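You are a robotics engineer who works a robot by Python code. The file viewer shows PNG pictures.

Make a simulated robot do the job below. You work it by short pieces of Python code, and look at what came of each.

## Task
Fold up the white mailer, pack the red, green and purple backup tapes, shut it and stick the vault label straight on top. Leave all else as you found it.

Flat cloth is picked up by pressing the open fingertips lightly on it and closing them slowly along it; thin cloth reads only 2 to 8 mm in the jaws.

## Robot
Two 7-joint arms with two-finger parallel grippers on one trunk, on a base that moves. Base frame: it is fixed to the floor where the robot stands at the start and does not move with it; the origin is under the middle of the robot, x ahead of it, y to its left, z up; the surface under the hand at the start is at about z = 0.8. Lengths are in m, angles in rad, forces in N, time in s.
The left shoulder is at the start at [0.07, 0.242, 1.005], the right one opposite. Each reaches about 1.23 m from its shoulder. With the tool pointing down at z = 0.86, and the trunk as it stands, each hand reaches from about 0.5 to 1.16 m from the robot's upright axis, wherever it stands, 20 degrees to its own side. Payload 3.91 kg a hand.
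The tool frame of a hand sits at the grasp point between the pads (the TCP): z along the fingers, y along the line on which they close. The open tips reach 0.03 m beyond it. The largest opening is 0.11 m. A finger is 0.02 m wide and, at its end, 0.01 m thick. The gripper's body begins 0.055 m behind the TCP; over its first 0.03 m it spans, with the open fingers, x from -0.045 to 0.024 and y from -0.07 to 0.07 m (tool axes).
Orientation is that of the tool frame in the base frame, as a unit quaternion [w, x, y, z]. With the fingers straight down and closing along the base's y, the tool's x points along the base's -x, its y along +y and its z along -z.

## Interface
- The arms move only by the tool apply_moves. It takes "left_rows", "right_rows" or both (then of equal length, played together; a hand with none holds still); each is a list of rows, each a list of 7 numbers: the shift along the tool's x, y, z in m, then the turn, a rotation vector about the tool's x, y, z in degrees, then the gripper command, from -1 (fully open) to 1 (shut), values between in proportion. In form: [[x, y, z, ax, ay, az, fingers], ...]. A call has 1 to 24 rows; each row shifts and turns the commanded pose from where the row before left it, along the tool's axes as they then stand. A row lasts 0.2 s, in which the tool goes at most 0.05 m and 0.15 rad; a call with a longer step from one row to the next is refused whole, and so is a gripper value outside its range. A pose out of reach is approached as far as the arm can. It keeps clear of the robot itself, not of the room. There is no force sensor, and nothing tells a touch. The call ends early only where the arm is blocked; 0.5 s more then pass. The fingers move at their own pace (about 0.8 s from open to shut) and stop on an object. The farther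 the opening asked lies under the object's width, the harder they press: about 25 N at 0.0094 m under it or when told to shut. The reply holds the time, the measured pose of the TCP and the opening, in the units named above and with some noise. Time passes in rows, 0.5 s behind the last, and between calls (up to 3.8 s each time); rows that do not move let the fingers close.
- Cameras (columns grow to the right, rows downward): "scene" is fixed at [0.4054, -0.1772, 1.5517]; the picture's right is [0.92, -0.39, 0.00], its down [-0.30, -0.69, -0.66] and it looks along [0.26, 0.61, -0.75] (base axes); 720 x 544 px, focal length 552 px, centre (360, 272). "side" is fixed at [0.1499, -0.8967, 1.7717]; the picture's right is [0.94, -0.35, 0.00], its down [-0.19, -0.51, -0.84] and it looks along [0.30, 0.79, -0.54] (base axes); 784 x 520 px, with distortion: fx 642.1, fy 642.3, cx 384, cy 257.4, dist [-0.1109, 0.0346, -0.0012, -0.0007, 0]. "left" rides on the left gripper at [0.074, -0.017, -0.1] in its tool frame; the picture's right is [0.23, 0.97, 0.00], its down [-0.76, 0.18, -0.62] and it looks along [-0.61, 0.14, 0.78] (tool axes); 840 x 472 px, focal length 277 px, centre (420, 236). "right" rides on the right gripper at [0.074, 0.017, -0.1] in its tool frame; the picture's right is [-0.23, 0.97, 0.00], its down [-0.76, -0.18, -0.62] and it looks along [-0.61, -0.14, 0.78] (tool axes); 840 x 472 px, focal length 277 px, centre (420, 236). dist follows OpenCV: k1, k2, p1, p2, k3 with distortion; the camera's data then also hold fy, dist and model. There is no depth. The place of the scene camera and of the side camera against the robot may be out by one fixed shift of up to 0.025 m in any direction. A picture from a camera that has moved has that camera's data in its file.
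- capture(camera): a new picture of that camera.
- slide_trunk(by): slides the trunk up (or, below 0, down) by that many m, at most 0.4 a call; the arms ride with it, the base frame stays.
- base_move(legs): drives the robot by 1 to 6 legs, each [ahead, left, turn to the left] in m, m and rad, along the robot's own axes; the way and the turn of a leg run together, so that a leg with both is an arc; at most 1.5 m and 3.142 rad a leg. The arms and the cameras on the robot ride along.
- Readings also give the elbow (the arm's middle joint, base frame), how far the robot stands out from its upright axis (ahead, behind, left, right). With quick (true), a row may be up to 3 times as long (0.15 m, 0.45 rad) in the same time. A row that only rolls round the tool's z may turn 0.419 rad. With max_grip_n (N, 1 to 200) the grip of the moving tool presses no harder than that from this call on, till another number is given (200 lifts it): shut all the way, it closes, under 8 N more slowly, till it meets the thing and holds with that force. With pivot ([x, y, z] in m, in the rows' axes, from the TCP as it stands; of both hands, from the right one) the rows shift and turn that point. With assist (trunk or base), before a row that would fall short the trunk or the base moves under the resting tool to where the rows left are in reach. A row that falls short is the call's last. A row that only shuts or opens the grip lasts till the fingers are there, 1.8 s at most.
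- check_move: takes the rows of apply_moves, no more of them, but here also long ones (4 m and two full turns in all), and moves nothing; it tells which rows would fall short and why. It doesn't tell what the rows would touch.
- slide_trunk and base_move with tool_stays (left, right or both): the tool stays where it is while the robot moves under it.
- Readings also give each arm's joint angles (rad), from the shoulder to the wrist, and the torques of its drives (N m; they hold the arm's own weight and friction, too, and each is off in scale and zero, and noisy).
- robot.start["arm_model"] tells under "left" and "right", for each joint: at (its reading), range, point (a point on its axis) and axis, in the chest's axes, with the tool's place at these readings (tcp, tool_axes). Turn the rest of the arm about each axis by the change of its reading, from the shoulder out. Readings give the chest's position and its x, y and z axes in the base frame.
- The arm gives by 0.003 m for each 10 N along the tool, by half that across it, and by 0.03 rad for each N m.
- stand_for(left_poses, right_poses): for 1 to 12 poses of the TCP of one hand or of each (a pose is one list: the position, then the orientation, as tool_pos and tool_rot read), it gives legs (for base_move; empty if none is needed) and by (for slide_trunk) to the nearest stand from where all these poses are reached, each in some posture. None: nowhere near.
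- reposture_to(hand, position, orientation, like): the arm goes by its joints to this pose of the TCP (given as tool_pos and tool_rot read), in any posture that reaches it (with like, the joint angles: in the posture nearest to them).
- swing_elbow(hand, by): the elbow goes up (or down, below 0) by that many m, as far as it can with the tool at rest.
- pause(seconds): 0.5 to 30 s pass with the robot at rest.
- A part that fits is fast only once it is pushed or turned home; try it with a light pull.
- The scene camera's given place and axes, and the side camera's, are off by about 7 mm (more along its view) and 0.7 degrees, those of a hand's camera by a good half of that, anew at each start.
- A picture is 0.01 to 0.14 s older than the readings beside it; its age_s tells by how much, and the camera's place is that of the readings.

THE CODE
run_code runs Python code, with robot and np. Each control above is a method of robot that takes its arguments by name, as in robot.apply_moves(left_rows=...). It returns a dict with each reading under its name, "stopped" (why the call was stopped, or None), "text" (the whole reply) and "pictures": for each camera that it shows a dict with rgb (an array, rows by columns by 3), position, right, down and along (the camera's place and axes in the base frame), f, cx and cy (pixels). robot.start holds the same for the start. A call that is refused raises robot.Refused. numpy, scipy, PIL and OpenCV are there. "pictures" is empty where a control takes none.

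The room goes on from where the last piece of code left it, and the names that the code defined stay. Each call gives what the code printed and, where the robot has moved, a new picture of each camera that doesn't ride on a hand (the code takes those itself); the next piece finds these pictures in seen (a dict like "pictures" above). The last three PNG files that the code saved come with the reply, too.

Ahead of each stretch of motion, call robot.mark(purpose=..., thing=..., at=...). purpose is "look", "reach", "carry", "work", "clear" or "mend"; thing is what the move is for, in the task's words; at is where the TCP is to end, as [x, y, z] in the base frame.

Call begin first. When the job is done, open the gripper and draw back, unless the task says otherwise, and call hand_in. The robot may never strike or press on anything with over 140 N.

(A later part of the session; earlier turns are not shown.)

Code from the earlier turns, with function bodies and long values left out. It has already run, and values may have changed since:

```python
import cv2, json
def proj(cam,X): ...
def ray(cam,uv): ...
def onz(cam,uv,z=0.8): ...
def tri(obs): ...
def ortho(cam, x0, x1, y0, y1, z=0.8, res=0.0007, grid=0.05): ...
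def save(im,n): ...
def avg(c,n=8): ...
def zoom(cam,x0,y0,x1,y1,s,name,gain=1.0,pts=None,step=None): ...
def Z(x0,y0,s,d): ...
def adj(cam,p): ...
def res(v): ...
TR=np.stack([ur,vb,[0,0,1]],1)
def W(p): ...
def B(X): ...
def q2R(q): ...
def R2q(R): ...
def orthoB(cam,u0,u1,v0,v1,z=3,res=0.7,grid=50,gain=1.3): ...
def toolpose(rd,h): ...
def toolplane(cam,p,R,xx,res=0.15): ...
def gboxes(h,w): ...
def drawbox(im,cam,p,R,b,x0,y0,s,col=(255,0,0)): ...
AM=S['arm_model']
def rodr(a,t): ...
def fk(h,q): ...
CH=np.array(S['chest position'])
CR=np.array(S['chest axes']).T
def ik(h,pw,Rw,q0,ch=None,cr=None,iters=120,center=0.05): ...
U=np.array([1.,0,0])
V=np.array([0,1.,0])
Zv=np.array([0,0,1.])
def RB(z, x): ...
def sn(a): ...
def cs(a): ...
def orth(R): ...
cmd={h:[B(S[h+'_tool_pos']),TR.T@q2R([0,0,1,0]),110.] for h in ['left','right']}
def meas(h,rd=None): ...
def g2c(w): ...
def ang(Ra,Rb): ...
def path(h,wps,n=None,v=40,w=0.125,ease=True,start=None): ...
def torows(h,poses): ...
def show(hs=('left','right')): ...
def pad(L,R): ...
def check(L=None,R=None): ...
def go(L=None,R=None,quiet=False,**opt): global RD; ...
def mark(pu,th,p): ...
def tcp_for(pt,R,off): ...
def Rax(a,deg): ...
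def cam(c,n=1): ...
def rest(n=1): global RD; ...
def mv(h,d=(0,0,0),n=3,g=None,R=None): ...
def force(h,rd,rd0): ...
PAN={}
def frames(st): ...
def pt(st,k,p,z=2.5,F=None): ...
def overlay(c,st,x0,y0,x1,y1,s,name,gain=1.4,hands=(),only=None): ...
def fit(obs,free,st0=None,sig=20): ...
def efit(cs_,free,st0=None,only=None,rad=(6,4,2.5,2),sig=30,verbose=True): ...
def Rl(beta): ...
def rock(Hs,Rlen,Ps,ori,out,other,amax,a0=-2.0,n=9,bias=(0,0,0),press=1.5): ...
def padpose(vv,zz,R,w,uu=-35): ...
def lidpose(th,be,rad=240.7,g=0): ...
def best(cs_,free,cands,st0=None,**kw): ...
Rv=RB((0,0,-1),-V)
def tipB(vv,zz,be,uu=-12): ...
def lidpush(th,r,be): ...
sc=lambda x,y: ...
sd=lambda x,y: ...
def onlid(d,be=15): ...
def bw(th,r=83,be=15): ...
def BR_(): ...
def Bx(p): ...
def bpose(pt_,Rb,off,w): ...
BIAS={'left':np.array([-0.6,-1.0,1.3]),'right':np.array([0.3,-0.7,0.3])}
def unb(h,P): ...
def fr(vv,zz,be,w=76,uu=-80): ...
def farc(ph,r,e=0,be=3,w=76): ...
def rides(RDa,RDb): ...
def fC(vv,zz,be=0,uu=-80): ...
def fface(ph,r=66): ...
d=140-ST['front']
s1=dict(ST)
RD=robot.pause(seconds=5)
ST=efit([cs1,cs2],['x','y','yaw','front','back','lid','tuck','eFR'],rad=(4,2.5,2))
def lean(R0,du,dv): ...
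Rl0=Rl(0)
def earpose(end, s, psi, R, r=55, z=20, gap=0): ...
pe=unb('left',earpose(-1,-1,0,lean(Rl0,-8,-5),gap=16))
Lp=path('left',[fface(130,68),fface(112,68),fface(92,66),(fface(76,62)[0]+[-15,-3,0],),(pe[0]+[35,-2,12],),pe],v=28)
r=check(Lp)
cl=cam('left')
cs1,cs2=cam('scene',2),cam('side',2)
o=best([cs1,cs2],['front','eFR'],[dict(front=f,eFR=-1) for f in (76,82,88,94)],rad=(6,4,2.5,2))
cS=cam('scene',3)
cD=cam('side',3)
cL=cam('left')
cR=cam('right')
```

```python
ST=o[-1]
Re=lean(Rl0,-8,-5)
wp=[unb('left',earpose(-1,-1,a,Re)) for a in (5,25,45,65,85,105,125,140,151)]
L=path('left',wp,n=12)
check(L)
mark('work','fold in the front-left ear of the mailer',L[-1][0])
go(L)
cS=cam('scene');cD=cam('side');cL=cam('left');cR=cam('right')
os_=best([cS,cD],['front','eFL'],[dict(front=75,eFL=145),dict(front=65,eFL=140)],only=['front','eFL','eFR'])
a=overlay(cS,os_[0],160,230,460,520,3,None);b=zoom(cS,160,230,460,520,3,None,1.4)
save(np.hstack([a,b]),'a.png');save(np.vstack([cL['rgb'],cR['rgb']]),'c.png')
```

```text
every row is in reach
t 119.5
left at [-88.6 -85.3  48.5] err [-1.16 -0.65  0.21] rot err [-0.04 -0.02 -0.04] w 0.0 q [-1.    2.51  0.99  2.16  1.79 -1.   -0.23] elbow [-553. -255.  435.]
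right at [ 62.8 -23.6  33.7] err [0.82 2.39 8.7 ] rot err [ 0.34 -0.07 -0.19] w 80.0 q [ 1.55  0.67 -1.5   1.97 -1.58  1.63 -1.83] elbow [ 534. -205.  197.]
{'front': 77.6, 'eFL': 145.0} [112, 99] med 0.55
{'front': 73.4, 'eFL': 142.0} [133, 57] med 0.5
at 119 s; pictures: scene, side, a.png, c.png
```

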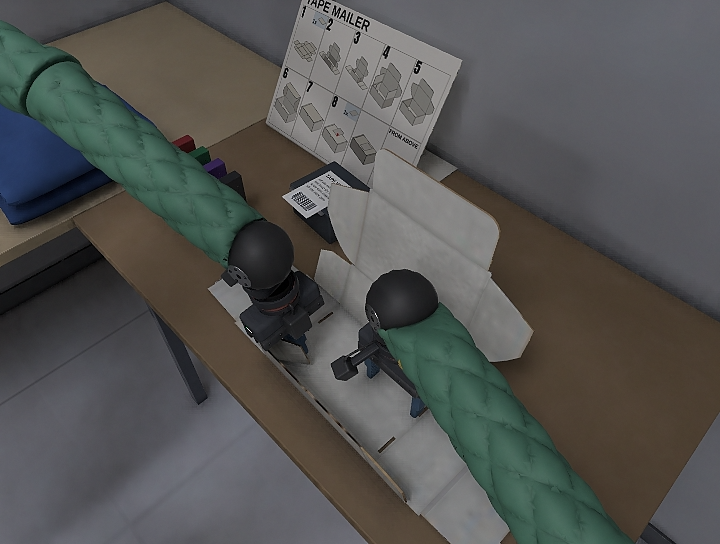

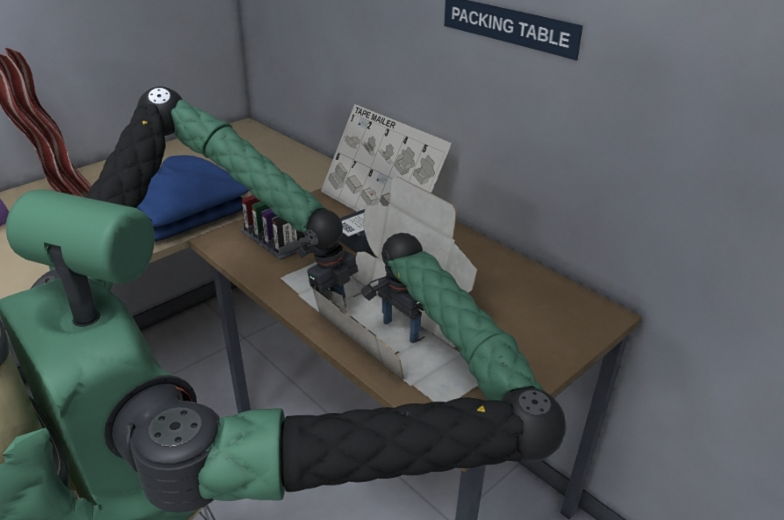

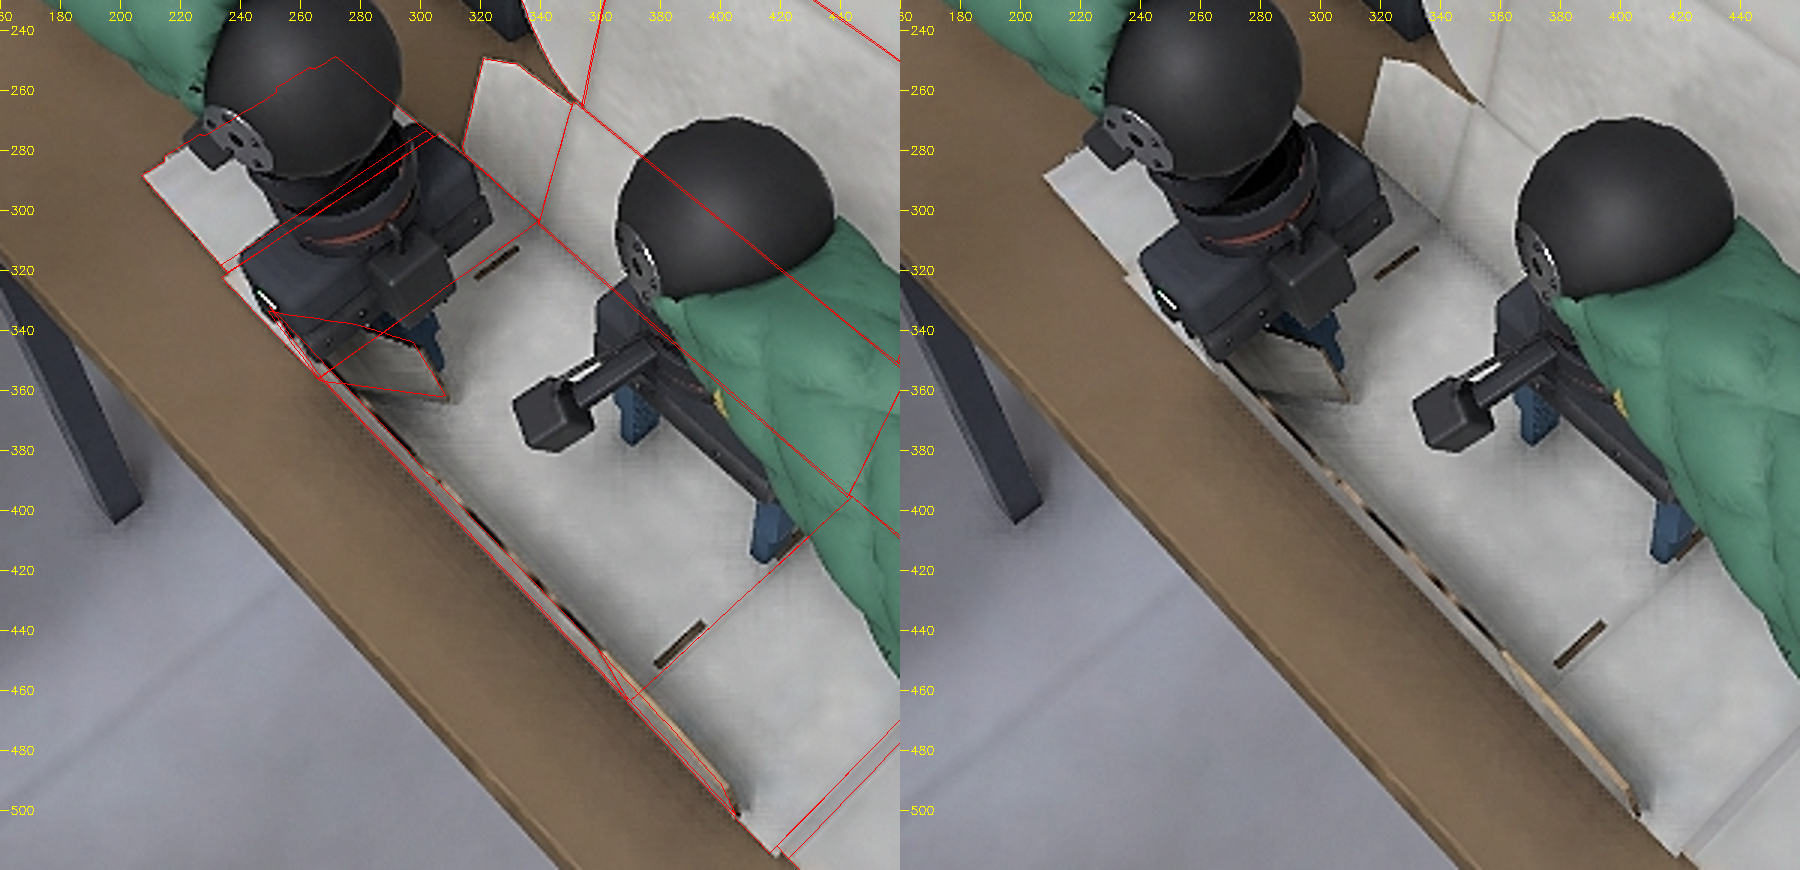

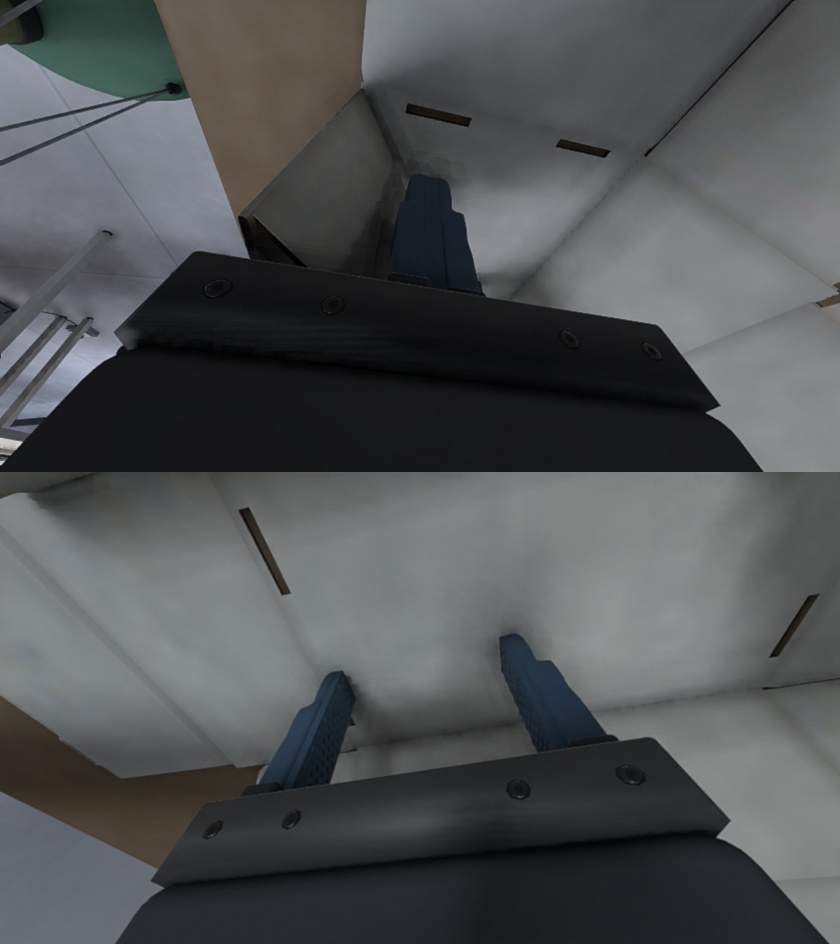

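```python
print(BIAS)
def hov(c,x0,y0,x1,y1,s,hs=('left','right'),gain=1.8):
    a=zoom(c,x0,y0,x1,y1,s,None,gain)
    for h in hs:
        p,R,w=meas(h)
        for b in gboxes(h,w): drawbox(a,c,W(p),TR@R,b,x0,y0,s,(0,255,255))
    return a
cS=cam('scene',4);cD=cam('side',4)
save(np.hstack([hov(cS,200,210,350,390,6),zoom(cS,200,210,350,390,6,None,1.8)]),'a.png')
save(np.hstack([hov(cD,270,195,380,330,8),zoom(cD,270,195,380,330,8,None,1.8)]),'b.png')
```

```text
{'left': array([-0.6, -1. ,  1.3]), 'right': array([ 0.3, -0.7,  0.3])}
at 119 s; pictures: a.png, b.png
```

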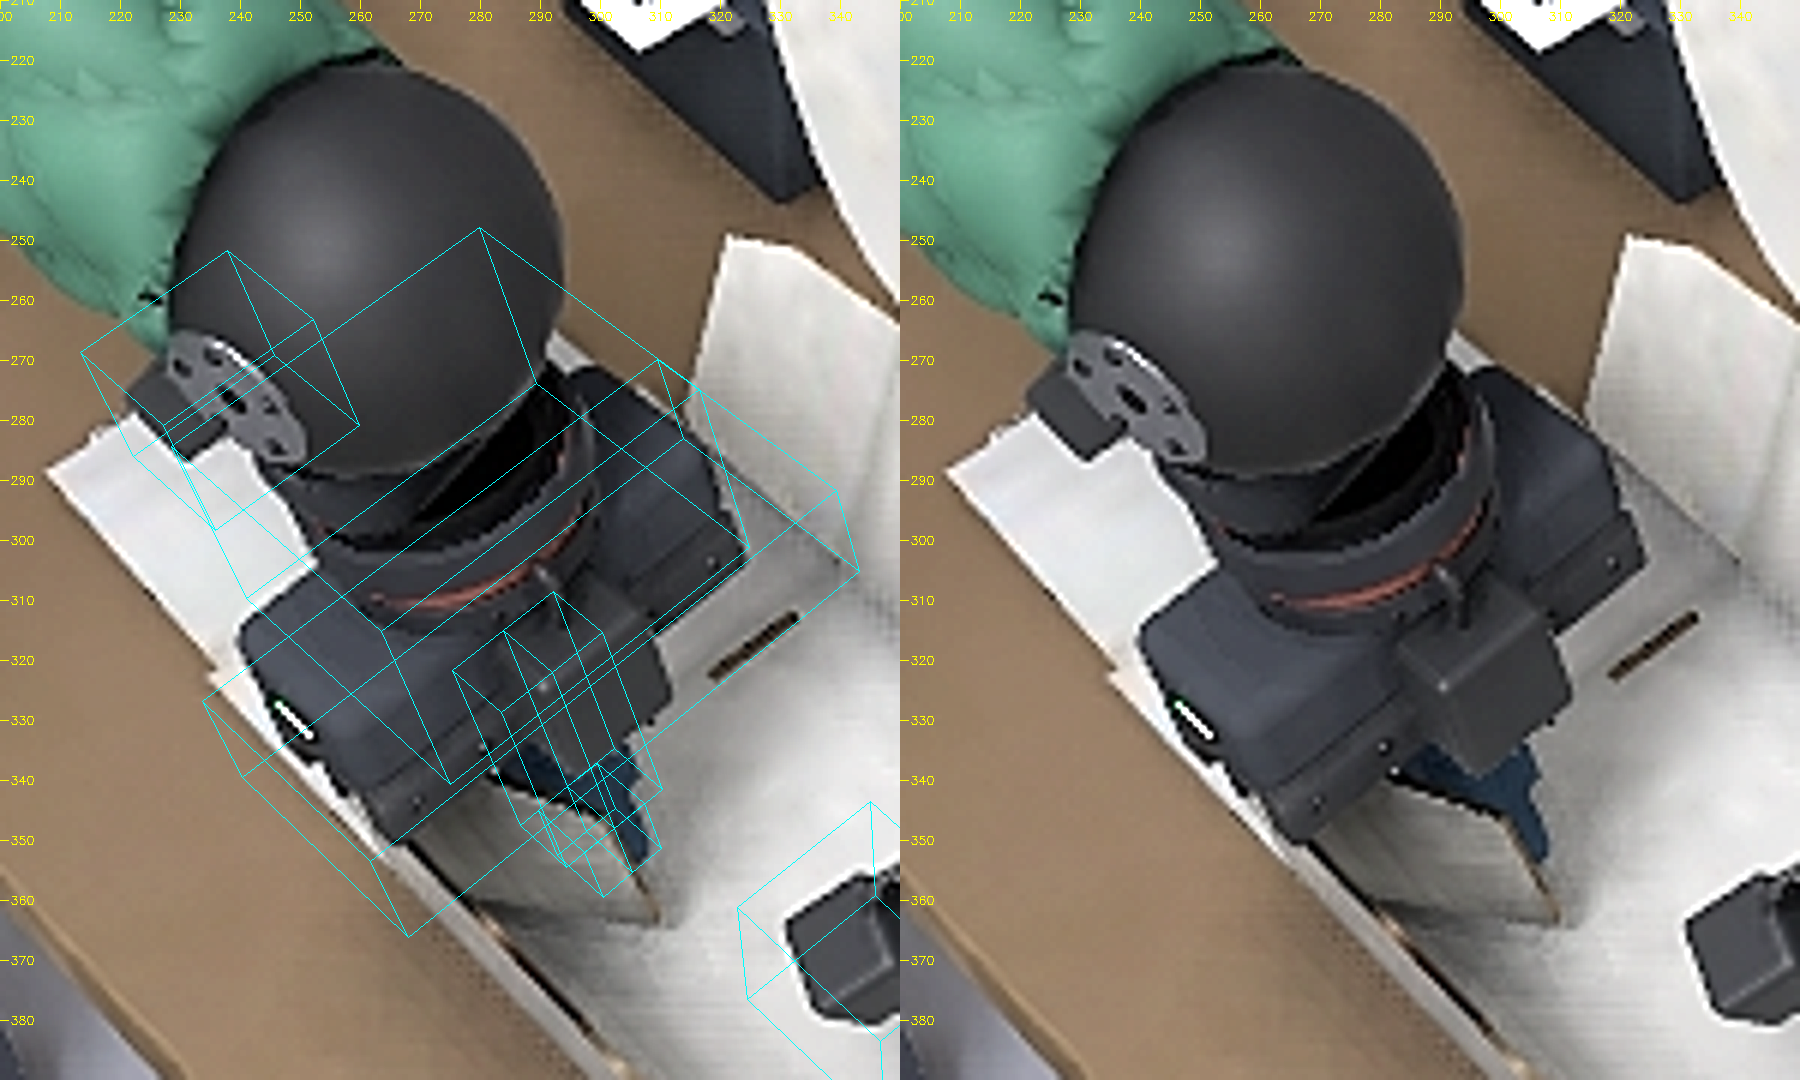

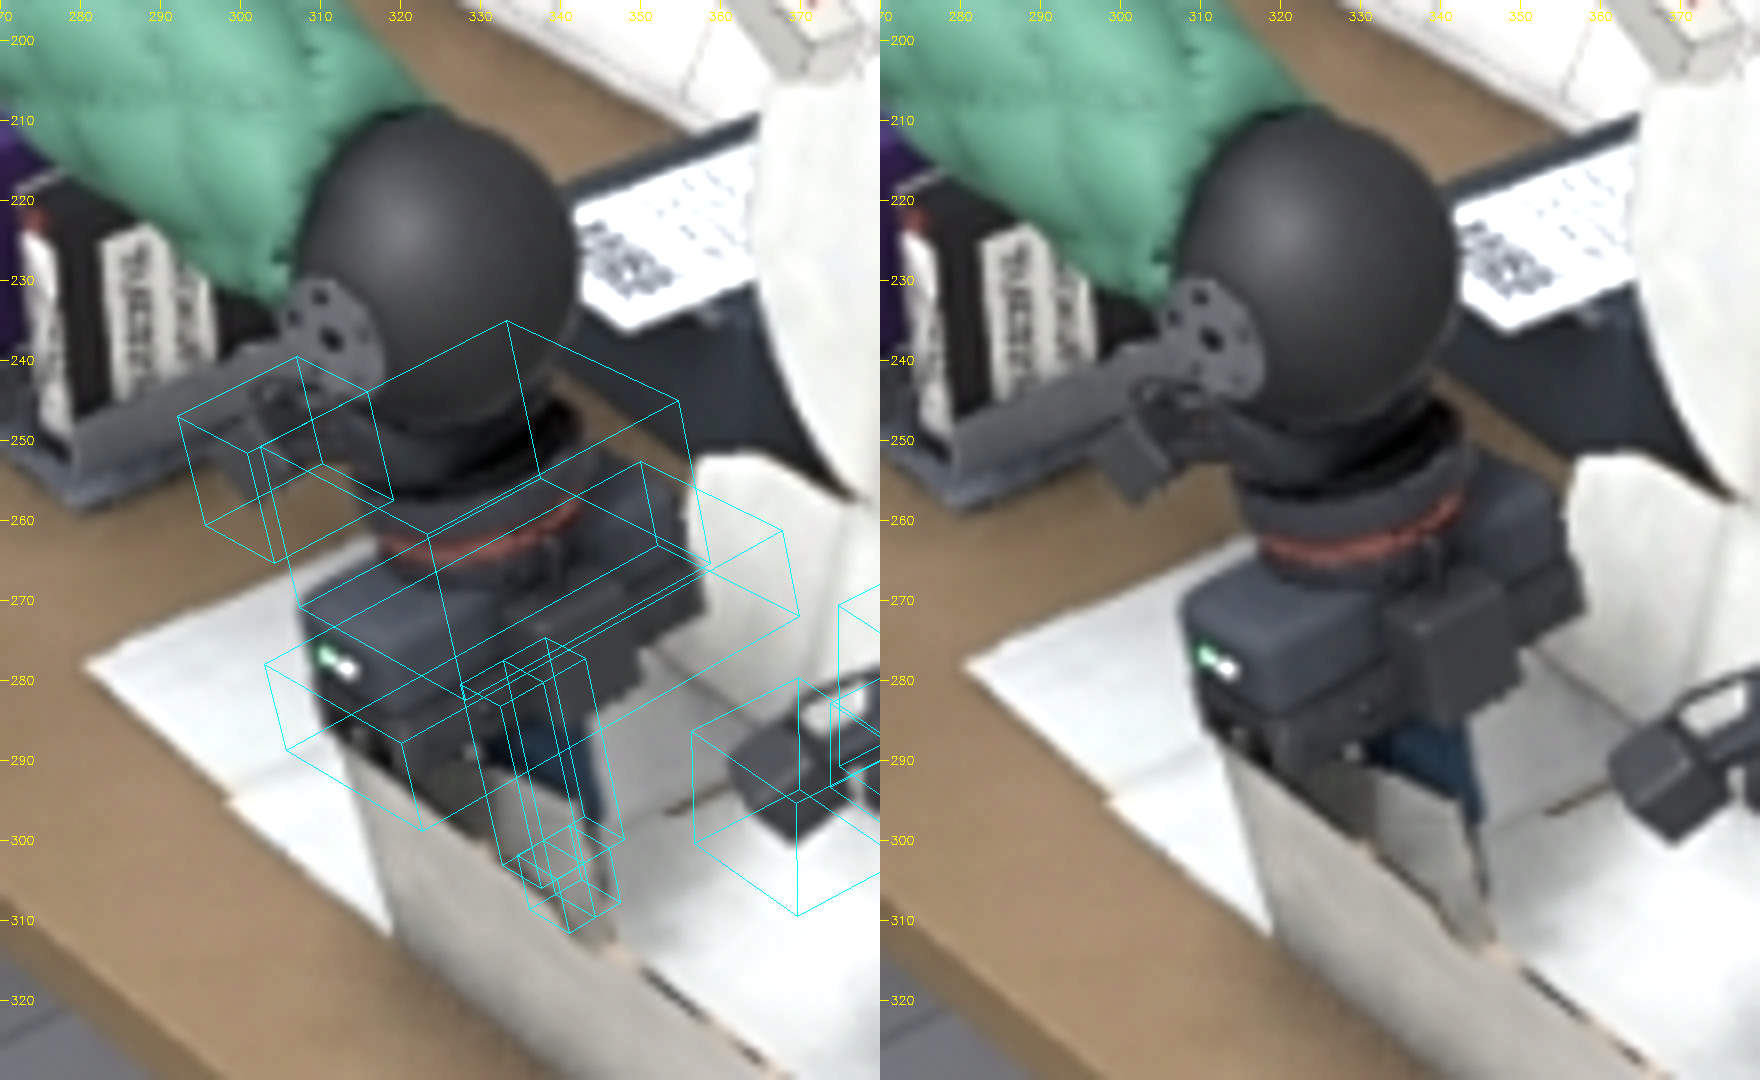

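```python
from matplotlib.path import Path as MPath
```

```text
Traceback (most recent call last):
  File "code55", line 2, in <module>
    from matplotlib.path import Path as MPath
ModuleNotFoundError: No module named 'matplotlib'
at 119 s; pictures: none, as the robot has not moved
```

```python
def hparts(h,w):
    s=1 if h=='right' else -1
    P={}
    for sg,nm in ((1,'+'),(-1,'-')):
        a,b=sorted([sg*w/2,sg*(w/2+10)]); P['tip'+nm]=(-10,10,a,b,2,30)
        a,b=sorted([sg*w/2,sg*(w/2+14.5)]); P['fin'+nm]=(-10,10,a,b,-55,2)
    P['body']=(-24,24,-70,70,-105,-55);P['sbox']=(-46,-24,-19,19,-106,-64)
    P['cam']=(60,94,s*17-17,s*17+17,-124,-90);P['stalk']=(24,70,s*12-10,s*12+10,-135,-105)
    return P
def sdbox(q,b):
    c=np.array([b[0]+b[1],b[2]+b[3],b[4]+b[5]])/2;e=np.array([b[1]-b[0],b[3]-b[2],b[5]-b[4]])/2
    d=np.abs(q-c)-e;return np.linalg.norm(np.maximum(d,0),axis=1)+np.minimum(d.max(1),0)
def hsd(h,P,X):
    q=(X-P[0])@P[1];D={k:sdbox(q,b) for k,b in hparts(h,P[2]).items()}
    d=np.c_[np.hypot(q[:,0],q[:,1])-39,np.abs(q[:,2]+130)-26];D['flange']=np.linalg.norm(np.maximum(d,0),axis=1)+np.minimum(d.max(1),0)
    D['ball']=np.linalg.norm(q-[0,0,-190],axis=1)-53
    return D
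PS={}
for k in PAN:
    q=np.array(PAN[k][3],float);pts_=[]
    for i in range(len(q)):
        n=int(np.linalg.norm(q[i]-q[i-1])/3)+1;pts_+=list(q[i-1]+np.linspace(0,1,n,endpoint=False)[:,None]*(q[i]-q[i-1]))
    for x in np.arange(q[:,0].min()+2,q[:,0].max(),4):
        for y in np.arange(q[:,1].min()+2,q[:,1].max(),4):
            if cv2.pointPolygonTest(q.astype(np.float32),(float(x),float(y)),False)>0: pts_.append(np.array([x,y]))
    PS[k]=np.array(pts_)
def boxpts(b,step=8):
    g=[np.linspace(b[2*i],b[2*i+1],max(2,int((b[2*i+1]-b[2*i])/step)+1)) for i in range(3)]
    G=np.stack(np.meshgrid(*g,indexing='ij'),-1);m=np.ones(G.shape[:3],bool);m[1:-1,1:-1,1:-1]=False;return G[m]
OBS={'rack':boxpts((-593,-383,-57,61,0,25)),'tapes':boxpts((-575,-398,-52,57,0,115)),'disp':boxpts((-350,-237,118,235,0,76)),'label':boxpts((-338,-255,85,200,72,77))}
def hpts(h,P):
    q=np.vstack([boxpts(b,7) for b in hparts(h,P[2]).values()]+[boxpts((-30,30,-30,30,-156,-105),10)]);sp=np.random.RandomState(0).randn(400,3);sp=sp/np.linalg.norm(sp,axis=1)[:,None]*53+[0,0,-190]
    return np.vstack([q,sp])@P[1].T+P[0]
def clr(h,P,st=None,other=None,thr=12,skip=()):
    st=st or ST;F=frames(st);out=[]
    sets={k:(pt(st,k,PS[k],z=1.5,F=F),1.5) for k in PAN if k not in skip};sets.update({k:(v,0) for k,v in OBS.items() if k not in skip})
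    if other is not None: sets['OTHER']=(hpts('left' if h=='right' else 'right',other),0)
    for k,(X,t) in sets.items():
        if np.linalg.norm(X-(P[0]-P[1][:,2]*100),axis=1).min()>190: continue
        D=hsd(h,P,X);m={p:D[p].min()-t for p in D};p=min(m,key=m.get)
        if m[p]<thr: out.append('%s/%s %.1f'%(k,p,m[p]))
    X=hpts(h,P);X=X[(X[:,1]>-197)]
    if len(X) and X[:,2].min()<thr: out.append('table %.1f'%X[:,2].min())
    return out
def iks(h,Ps,q0=None):
    q=np.array(RD[h+'_joint angles']) if q0 is None else q0;out=[]
    for P in Ps:
        q,e,m,el=ik(h,W(P[0]),TR@P[1],q,iters=40);out.append((q.copy(),e,m,B(el)))
    return out
print([k for k in RD if 'chest' in k],CH,CR)
print(RD['text'])
print(np.round(AM['left']['range'],2),np.round(AM['right']['range'],2))
ST.update(front=75,eFL=145)
print(clr('left',meas('left'),other=meas('right'),thr=40))
```

```text
['chest position', 'chest axes'] [0.0082 0.0038 1.0044] [[ 1.      0.      0.0081]
 [ 0.      1.      0.0042]
 [-0.0081 -0.0042  1.    ]]
clock: 119.5
left_tool_pos: [0.5012, 0.2807, 0.8485]
left_tool_rot: [0.082, 0.572, 0.816, -0.005]
left_width: 0.0
left_joint angles: [-0.997, 2.508, 0.986, 2.157, 1.789, -0.995, -0.234]
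left_joint torques: [35.59, 7.16, 17.35, -5.49, 0.2, 0.67, -0.33]
left_elbow: [0.1742, 0.6515, 1.2346]
right_tool_pos: [0.6137, 0.162, 0.8337]
right_tool_rot: [0.003, -0.179, 0.984, 0.0]
right_width: 0.08
right_joint angles: [1.55, 0.667, -1.497, 1.97, -1.576, 1.628, -1.829]
right_joint torques: [29.92, 2.32, 3.38, 2.67, 0.85, -0.27, -0.31]
right_elbow: [0.6154, -0.3426, 0.9972]
left joints allow a turn about the tool's z of: [2.793, -3.142]
trunk travel left (down, up): [-0.449, 0.491]
robot x, y, heading: [-0.0654, -0.0182, 0.37]
stands out: [0.747, 0.27, 0.632, 0.628]
chest position: [-0.0541, -0.0125, 1.0043]
chest axes: [[0.9322, 0.362, -0.0082], [-0.362, 0.9322, -0.0001], [0.0076, 0.0031, 1.0]]
[[-1.15  2.97]
 [-0.4   2.57]
 [-2.57  2.57]
 [ 0.03  2.51]
 [-2.86  2.86]
 [-2.01  2.01]
 [-3.    3.  ]] [[-1.15  2.97]
 [-0.4   2.57]
 [-2.57  2.57]
 [ 0.03  2.51]
 [-2.86  2.86]
 [-2.01  2.01]
 [-3.    3.  ]]
['floor/tip- 13.8', 'front/body 6.1', 'eFL/tip- -0.9', 'oL/tip- 33.9', 'table 16.7']
at 119 s; pictures: none, as the robot has not moved
```

```python
def upch():
    global CH,CR
    CH=np.array(RD['chest position']);CR=np.array(RD['chest axes']).T
upch()
p_,R_,_,_=fk('left',RD['left_joint angles']);print(B(CH+CR@p_),meas('left')[0])
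def tipP(p,R,w=0): return [tcp_for(p,R,(0,0,30)),R,w]
Rw45=lean(Rv,-45,0)
wp=[unb('left',earpose(-1,-1,125,Re,gap=2)),unb('left',earpose(-1,-1,95,Re,gap=4,r=62)),tipP((-175,-58,24),lean(Rax(Zv,25)@Rl0,-14,-3)),tipP((-222,-45,26),lean(Rax(Zv,55)@Rl0,-28,0)),tipP((-226,-24,20),Rw45)]
L=path('left',wp,n=18)
Rr=Rax(Zv,3.5)@cmd['right'][1]
p0=cmd['right'][0].copy()
Rp=[[p0,cmd['right'][1],80]]*5+[[p0+[0,0,2],cmd['right'][1],80],[p0+[0,0,3.3],cmd['right'][1],80]]
Rp+=path('right',[(p0+[0,-82,3.3],Rr,80)],n=11,start=Rp[-1])
check(L,Rp)
for i,(a,b,k) in enumerate(zip(L,Rp,iks('left',L))):
    s=dict(ST);s.update(front=82,eFL=max(80,145-i*18));s['y']+=b[0][1]-p0[1]
    print(i,(a[0]+30*a[1][:,2]).round(0),clr('left',a,s,other=b,thr=14),k[0].round(2),'%.3f'%k[1])
```

```text
[-85.158  -91.5236  54.5737] [-88.6446 -85.2937  48.5   ]
every row is in reach
0 [-99. -70.  19.] ['floor/tip- 13.5', 'front/body 4.9', 'eFL/body 6.9'] [-1.    2.49  0.96  2.12  1.81 -0.99 -0.3 ] 0.000
1 [-134.  -57.   19.] ['front/body 8.7', 'eFL/body 10.7', 'oL/tip- 13.5'] [-0.98  2.44  0.92  2.11  1.83 -0.99 -0.38] 0.000
2 [-148.  -58.   19.] ['front/body 13.8'] [-0.95  2.42  0.88  2.11  1.86 -0.96 -0.32] 0.000
3 [-157.  -58.   21.] [] [-0.94  2.4   0.86  2.11  1.89 -0.94 -0.26] 0.000
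4 [-165.  -58.   23.] [] [-0.92  2.38  0.84  2.11  1.92 -0.92 -0.18] 0.000
5 [-172.  -58.   24.] [] [-0.91  2.37  0.82  2.11  1.95 -0.9  -0.11] 0.000
6 [-182.  -58.   24.] [] [-0.9   2.34  0.8   2.1   1.99 -0.89 -0.07] 0.000
7 [-193.  -56.   25.] [] [-0.89  2.31  0.78  2.09  2.05 -0.87 -0.04] 0.000
8 [-204.  -54.   25.] [] [-0.88  2.28  0.76  2.08  2.11 -0.85 -0.02] 0.000
9 [-214.  -50.   25.] [] [-0.88  2.26  0.74  2.06  2.17 -0.84  0.01] 0.000
10 [-221.  -47.   26.] [] [-0.88  2.24  0.73  2.05  2.22 -0.82  0.04] 0.000
11 [-223.  -44.   26.] [] [-0.88  2.23  0.72  2.04  2.28 -0.8   0.08] 0.000
12 [-225.  -41.   26.] [] [-0.89  2.21  0.72  2.02  2.35 -0.79  0.11] 0.000
13 [-226.  -37.   25.] [] [-0.91  2.2   0.72  2.01  2.41 -0.78  0.15] 0.000
14 [-227.  -34.   24.] ['iL/tip+ 13.8'] [-0.92  2.19  0.72  2.    2.46 -0.77  0.19] 0.000
15 [-227.  -30.   23.] ['iL/tip+ 12.2'] [-0.94  2.17  0.73  1.99  2.51 -0.75  0.23] 0.000
16 [-226.  -26.   21.] ['table 13.6'] [-0.96  2.16  0.74  1.98  2.56 -0.73  0.28] 0.000
17 [-226.  -24.   20.] ['tapes/ball 9.8', 'table 12.9'] [-0.97  2.15  0.75  1.97  2.58 -0.72  0.3 ] 0.000
at 119 s; pictures: scene, side
```

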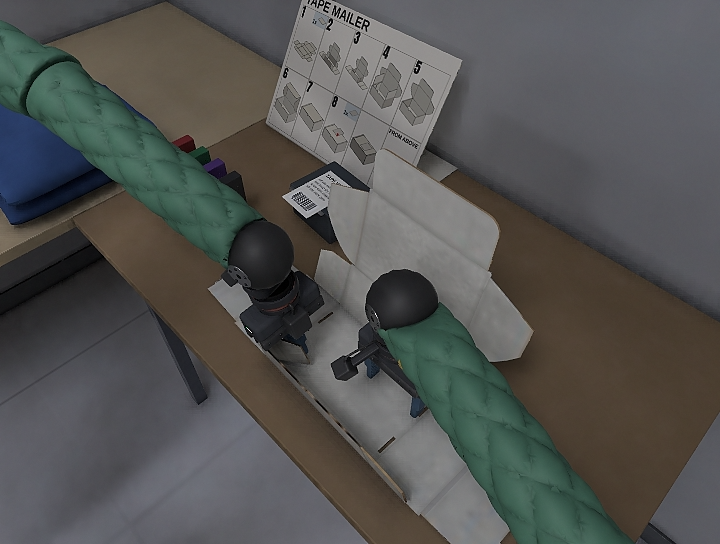

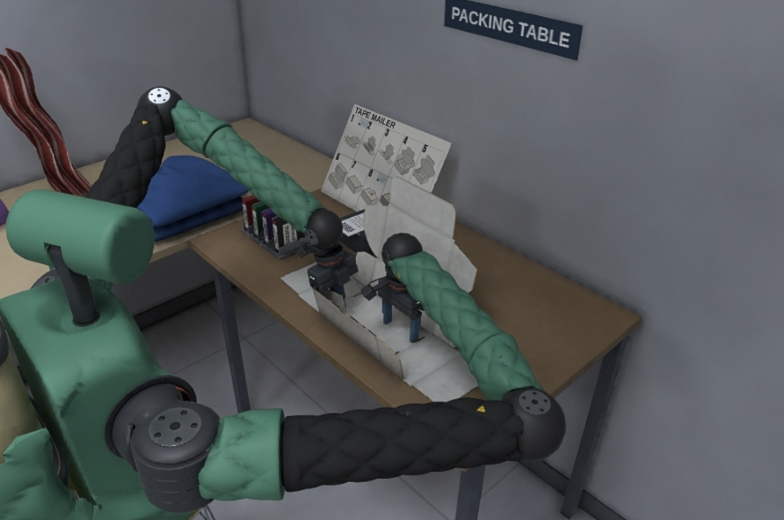

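```python
wp[-1]=tipP((-221,-27,22),lean(Rv,-37,0))
L=path('left',wp,n=18)
mark('reach','back-left ear of the mailer (right hand slides the blank to the table edge)',L[-1][0])
go(L,Rp)
cS=cam('scene',2);cD=cam('side',2);cL=cam('left');cR=cam('right')
s0=dict(ST);s0.update(y=-128,yaw=-1,front=82,eFL=85)
s1=efit([cS,cD],['x','y','yaw'],st0=s0,only=['oL','iL','oR','iR','floor'],rad=(8,6,4,2.5,2))
s2=efit([cS,cD],['front','back','lid','tuck','eFL'],st0=s1,only=['front','back','lid','tuck','eFL','eFR','eBR','dR','dL'])
a=overlay(cS,s2,130,180,530,544,2.3,None);b=zoom(cS,130,180,530,544,2.3,None,1.4)
save(np.hstack([a,b]),'a.png');save(np.vstack([cL['rgb'],cR['rgb']]),'c.png')
```

```text
t 123.5
left at [-240.   -27.6   46.1] err [-0.99 -0.64  0.14] rot err [-0.08 -0.11 -0.06] w 0.0 q [-0.92  2.19  0.75  2.02  2.4  -0.76  0.52] elbow [-684. -368.  382.]
right at [  59.7 -105.1   33.7] err [-2.32  2.86  5.4 ] rot err [-0.   -0.   -0.18] w 79.9 q [ 1.57  0.71 -1.5   2.15 -1.55  1.63 -1.75] elbow [ 551. -216.  200.]
{'x': -9.0, 'y': -125.0, 'yaw': 0.2} [77, 80] med 0.52
{'front': 78.1, 'back': 70.3, 'lid': 4.9, 'tuck': 20.4, 'eFL': 86.2} [144, 60] med 0.5
at 123 s; pictures: scene, side, a.png, c.png
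```

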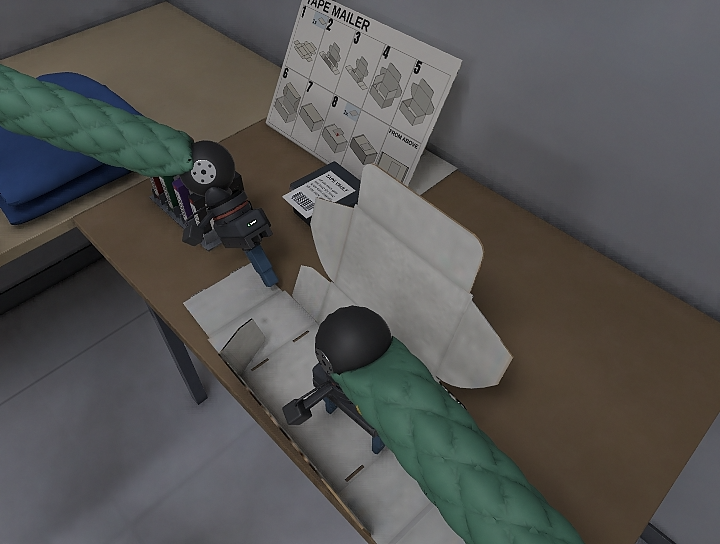

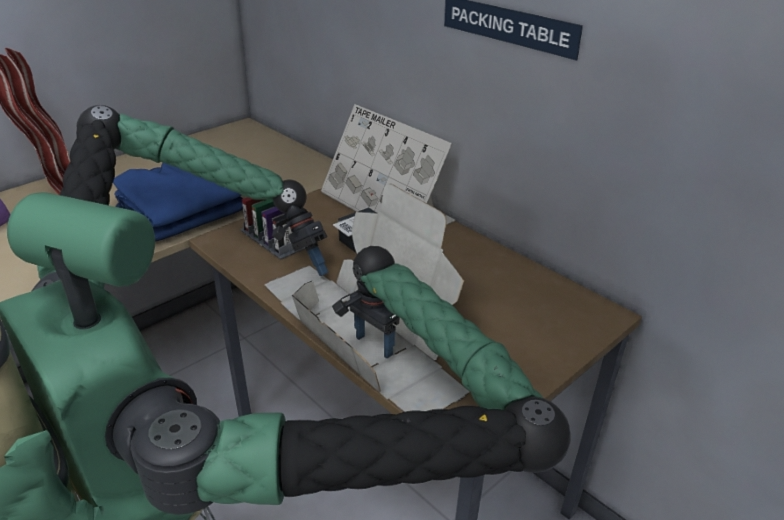

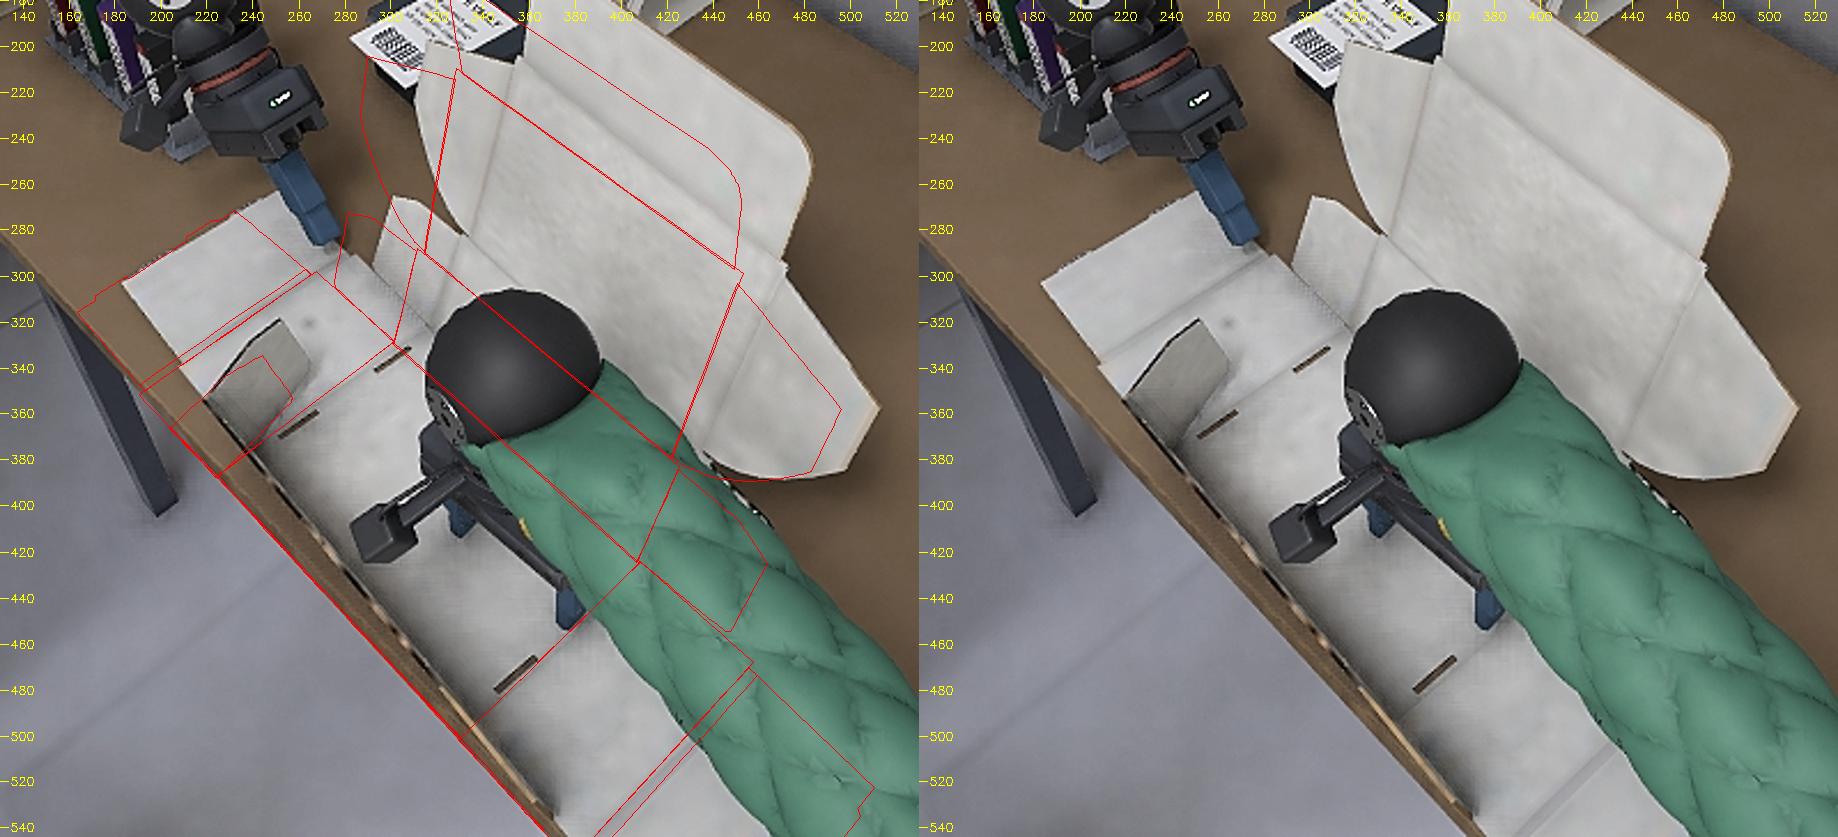

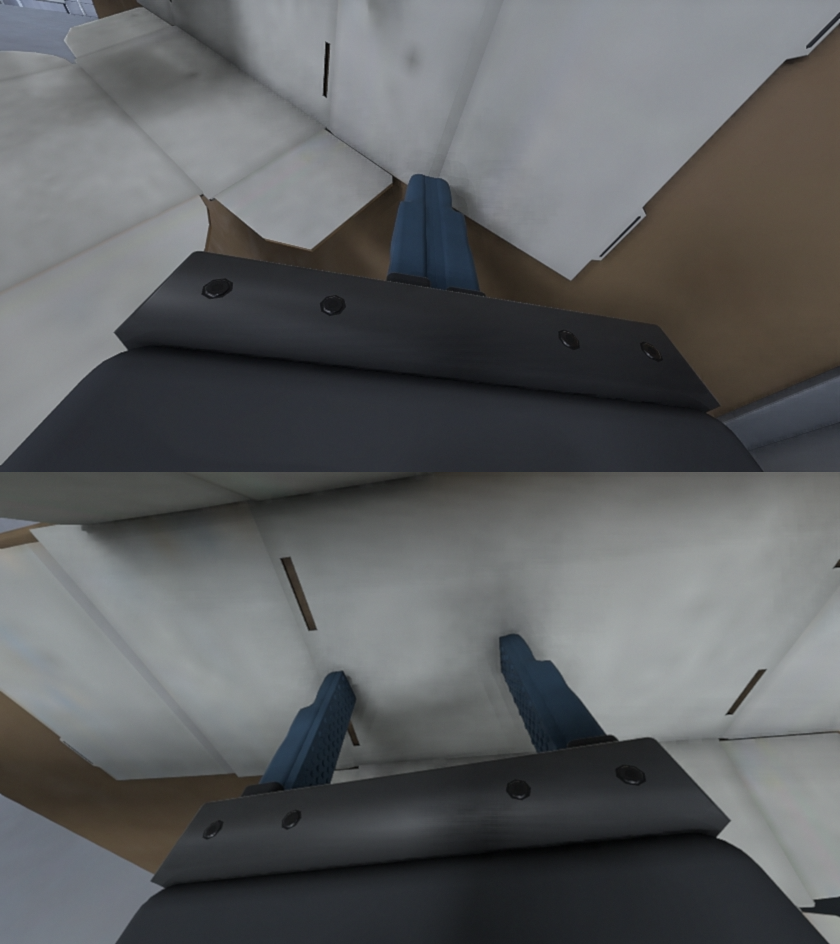

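```python
os_=best([cS,cD],['x','y','yaw'],[dict(y=y,yaw=w_) for y in (-95,-105,-112) for w_ in (-2,1)],st0=s0,only=['oL','iL','oR','iR','floor'],rad=(8,6,4,2.5,2))
```

```text
{'x': -6.6, 'y': -105.1, 'yaw': -3.3} [86, 168] med 0.28
{'x': -6.6, 'y': -105.1, 'yaw': -3.3} [87, 168] med 0.27
{'x': -6.6, 'y': -105.0, 'yaw': -3.3} [86, 169] med 0.28
{'x': -6.6, 'y': -105.1, 'yaw': -3.3} [87, 169] med 0.26
{'x': -6.6, 'y': -105.1, 'yaw': -3.3} [87, 168] med 0.27
{'x': -6.3, 'y': -105.1, 'yaw': -3.3} [88, 168] med 0.26
at 123 s; pictures: none, as the robot has not moved
```

```python
s1=os_[1];s1.update(back=71,lid=6,tuck=11)
s2=efit([cS,cD],['front','back','lid','tuck','eFL','eBL','dL','dR'],st0=s1,only=['front','back','lid','tuck','eFL','eFR','eBL','dR','dL'])
ST=s2
a=overlay(cS,s2,130,140,530,544,2.3,None);b=overlay(cD,s2,240,160,500,422,3.55,None)
save(np.hstack([a[:929],b[:929]]),'a.png')
def earsolve(h,ear,psi,R,r=57,z=14,gap=0,st=None):
    st=dict(st or ST);st[ear]=psi;end=1 if ear[1]=='B' else -1;s=-1 if ear[2]=='L' else 1
    X=pt(st,ear,PS[ear],z=1.5)
    def P(a):
        c=np.array([s*118.5+s*r*cs(a),end*79-end*r*sn(a),z]);return bpose(c,R,(0,0,30),0)
    def d(a):
        D=hsd(h,P(a),X);return min(D[k].min() for k in D if k[:3] in('tip','fin'))-1.5
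    a=psi-50
    while d(a)>gap and a<psi+10: a+=0.5
    return P(a),st
keys=[(0,-44,0,9,15,62),(10,-44,0,0,15,62),(30,-41,-4,0,15,60),(55,-33,-7,0,14,57),(80,-24,-6,0,13,56),(105,-18,-3,0,12,55),(130,-15,0,0,12,55),(152,-14,0,0,12,55)]
KP=[]
for psi,du,dv,gap,z,r in keys:
    P,s=earsolve('left','eBL',psi,lean(Rv,du,dv),r=r,z=z,gap=gap);KP.append(P)
    print(psi,(P[0]+30*P[1][:,2]).round(0),clr('left',P,s,other=meas('right'),thr=22))
    s['back']=85;print('    back 85',clr('left',P,s,thr=10))
```

```text
{'front': 77.9, 'back': 65.3, 'lid': 7.0, 'tuck': 12.1, 'eFL': 76.0, 'eBL': 0.1, 'dL': 2.1, 'dR': 1.5} [254, 217] med 0.5
0 [-157.   30.   15.] ['eBL/fin- 7.5', 'dL/body -6.8', 'label/sbox 10.7', 'table 8.1']
    back 85 ['table 8.1']
10 [-179.    1.   15.] ['eBL/fin- -0.0', 'dL/body 10.7', 'oL/tip+ 8.6', 'table 8.1']
    back 85 ['oL/tip+ 8.6', 'table 8.1']
30 [-180.  -29.   15.] ['eBL/tip- -0.1', 'oL/tip+ 5.0', 'table 7.9']
    back 85 ['eBL/tip- 4.2', 'dL/body 8.4', 'oL/tip+ 5.0', 'table 7.9']
55 [-165.  -54.   14.] ['eBL/tip- -0.0', 'oL/tip+ 4.5', 'table 7.5']
    back 85 ['eBL/tip- -0.4', 'oL/tip+ 4.5', 'table 7.5']
80 [-139.  -72.   13.] ['floor/tip- 13.8', 'eFL/body 21.6', 'eBL/tip- -0.3', 'oL/tip+ 5.2', 'table 8.0']
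    back 85 ['eBL/tip- -4.2', 'oL/tip+ 5.2', 'table 8.0']
105 [-118.  -74.   12.] ['floor/tip+ 5.9', 'eFL/body 20.0', 'eBL/tip- -0.2', 'oL/tip+ 5.6', 'table 8.4']
    back 85 ['floor/tip+ 5.9', 'eBL/tip- -2.4', 'oL/tip+ 5.6', 'table 8.4']
130 [-98. -70.  12.] ['floor/tip+ 6.4', 'eBL/tip- -0.0', 'oL/tip+ 17.5', 'table 9.4']
    back 85 ['floor/tip+ 6.4', 'lid/sbox 5.8', 'eBL/tip- -1.4', 'dL/ball -4.9', 'table 9.4']
152 [-81. -58.  12.] ['floor/tip+ 6.6', 'eBL/tip- -0.0', 'table 9.6']
    back 85 ['floor/tip+ 6.6', 'back/sbox 6.5', 'lid/ball -12.5', 'tuck/ball -7.7', 'eBL/tip- -1.5', 'dL/ball -17.3', 'table 9.6']
at 123 s; pictures: a.png
```

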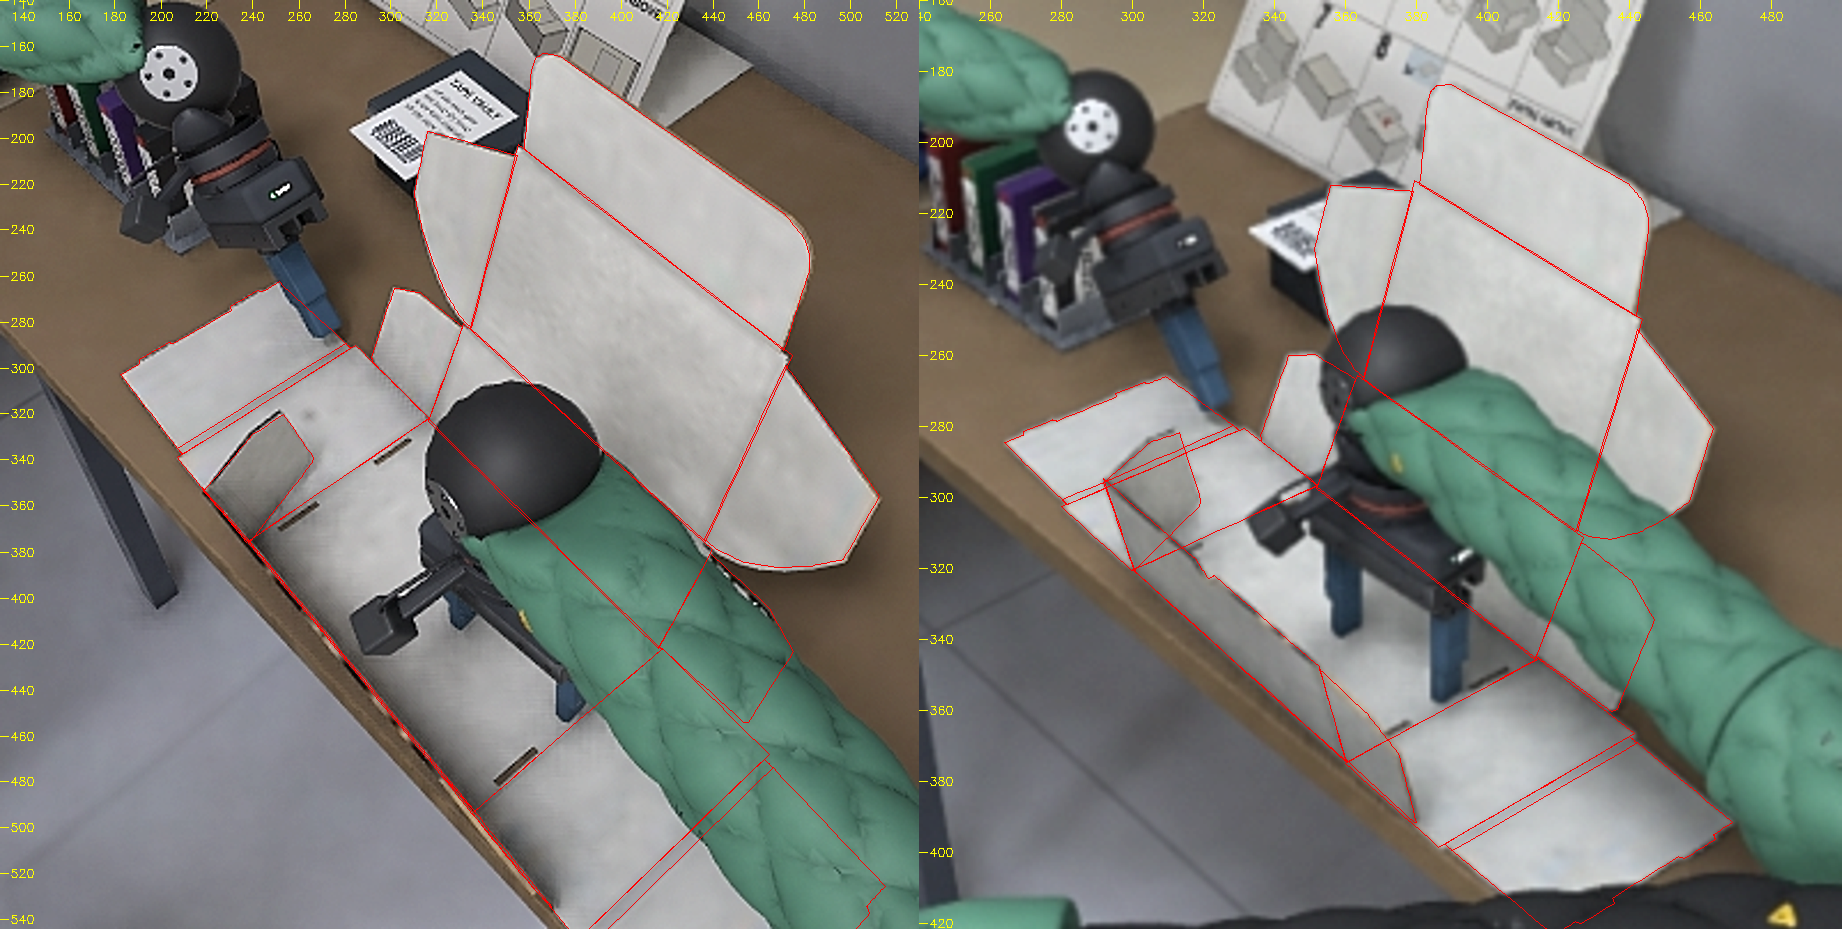

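```python
Pe,se=earsolve('left','eBL',156,lean(Rv,-14,0),r=55,z=12)
wp=[tipP((-216,4,18),lean(Rv,-40,0)),tipP((-200,14,16),lean(Rv,-43,0)),tipP((-183,10,15),lean(Rv,-44,0))]+KP[1:7]+[Pe]
L=path('left',[unb('left',p) for p in wp],n=16,v=30)
for i,(a,k) in enumerate(zip(L,iks('left',L))):
    print(i,(a[0]+30*a[1][:,2]).round(0),clr('left',[a[0]+BIAS['left'],a[1],0],ST,other=meas('right'),thr=9,skip=('eBL',) if i>4 else ()),k[0].round(2),'%.3f'%k[1])
Rp=[[cmd['right'][0]+[-1.5,2,-2.5],cmd['right'][1],80]]*len(L)
check(L,Rp)
```

```text
0 [-220.  -16.   20.] [] [-0.96  2.2   0.76  1.97  2.44 -0.75  0.45] 0.000
1 [-217.    1.   18.] [] [-0.99  2.22  0.77  1.93  2.49 -0.75  0.4 ] 0.000
2 [-206.   13.   15.] [] [-1.03  2.23  0.8   1.9   2.54 -0.74  0.36] 0.000
3 [-187.   13.   14.] ['eBL/tip- 2.1', 'table 8.2'] [-1.05  2.25  0.82  1.9   2.57 -0.71  0.34] 0.000
4 [-178.    4.   14.] ['eBL/tip- -5.8', 'table 8.1'] [-1.06  2.25  0.83  1.91  2.59 -0.73  0.31] 0.000
5 [-179.  -12.   14.] ['oL/tip+ 4.9', 'table 7.8'] [-1.02  2.25  0.79  1.96  2.54 -0.68  0.35] 0.000
6 [-179.  -29.   14.] ['oL/tip+ 4.9', 'table 7.9'] [-0.96  2.24  0.74  2.02  2.47 -0.62  0.43] 0.000
7 [-174.  -42.   13.] ['oL/tip+ 5.0', 'table 7.6'] [-0.9   2.27  0.69  2.08  2.37 -0.58  0.54] 0.000
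8 [-165.  -53.   13.] ['oL/tip+ 4.5', 'table 7.5'] [-0.86  2.32  0.65  2.12  2.26 -0.54  0.67] 0.000
9 [-154.  -64.   12.] ['oL/tip+ 5.0', 'table 7.7'] [-0.84  2.36  0.65  2.14  2.17 -0.56  0.79] 0.000
10 [-141.  -71.   12.] ['oL/tip+ 5.0', 'table 8.0'] [-0.84  2.4   0.68  2.16  2.08 -0.6   0.92] 0.000
11 [-128.  -73.   11.] ['oL/tip+ 5.2', 'table 8.2'] [-0.88  2.43  0.74  2.14  2.03 -0.69  0.99] 0.000
12 [-114.  -73.   11.] ['floor/tip+ 5.7', 'oL/tip+ 5.8', 'table 8.6'] [-0.92  2.46  0.81  2.12  2.   -0.78  1.04] 0.000
13 [-98. -69.  11.] ['floor/tip+ 6.5'] [-0.97  2.49  0.87  2.08  2.01 -0.86  1.06] 0.000
14 [-84. -60.  11.] ['floor/tip+ 6.6'] [-1.    2.51  0.92  2.05  2.   -0.89  1.08] 0.000
15 [-78. -54.  11.] ['floor/tip+ 6.8'] [-1.02  2.52  0.94  2.04  1.99 -0.91  1.09] 0.000
every row is in reach
at 123 s; pictures: scene, side
```

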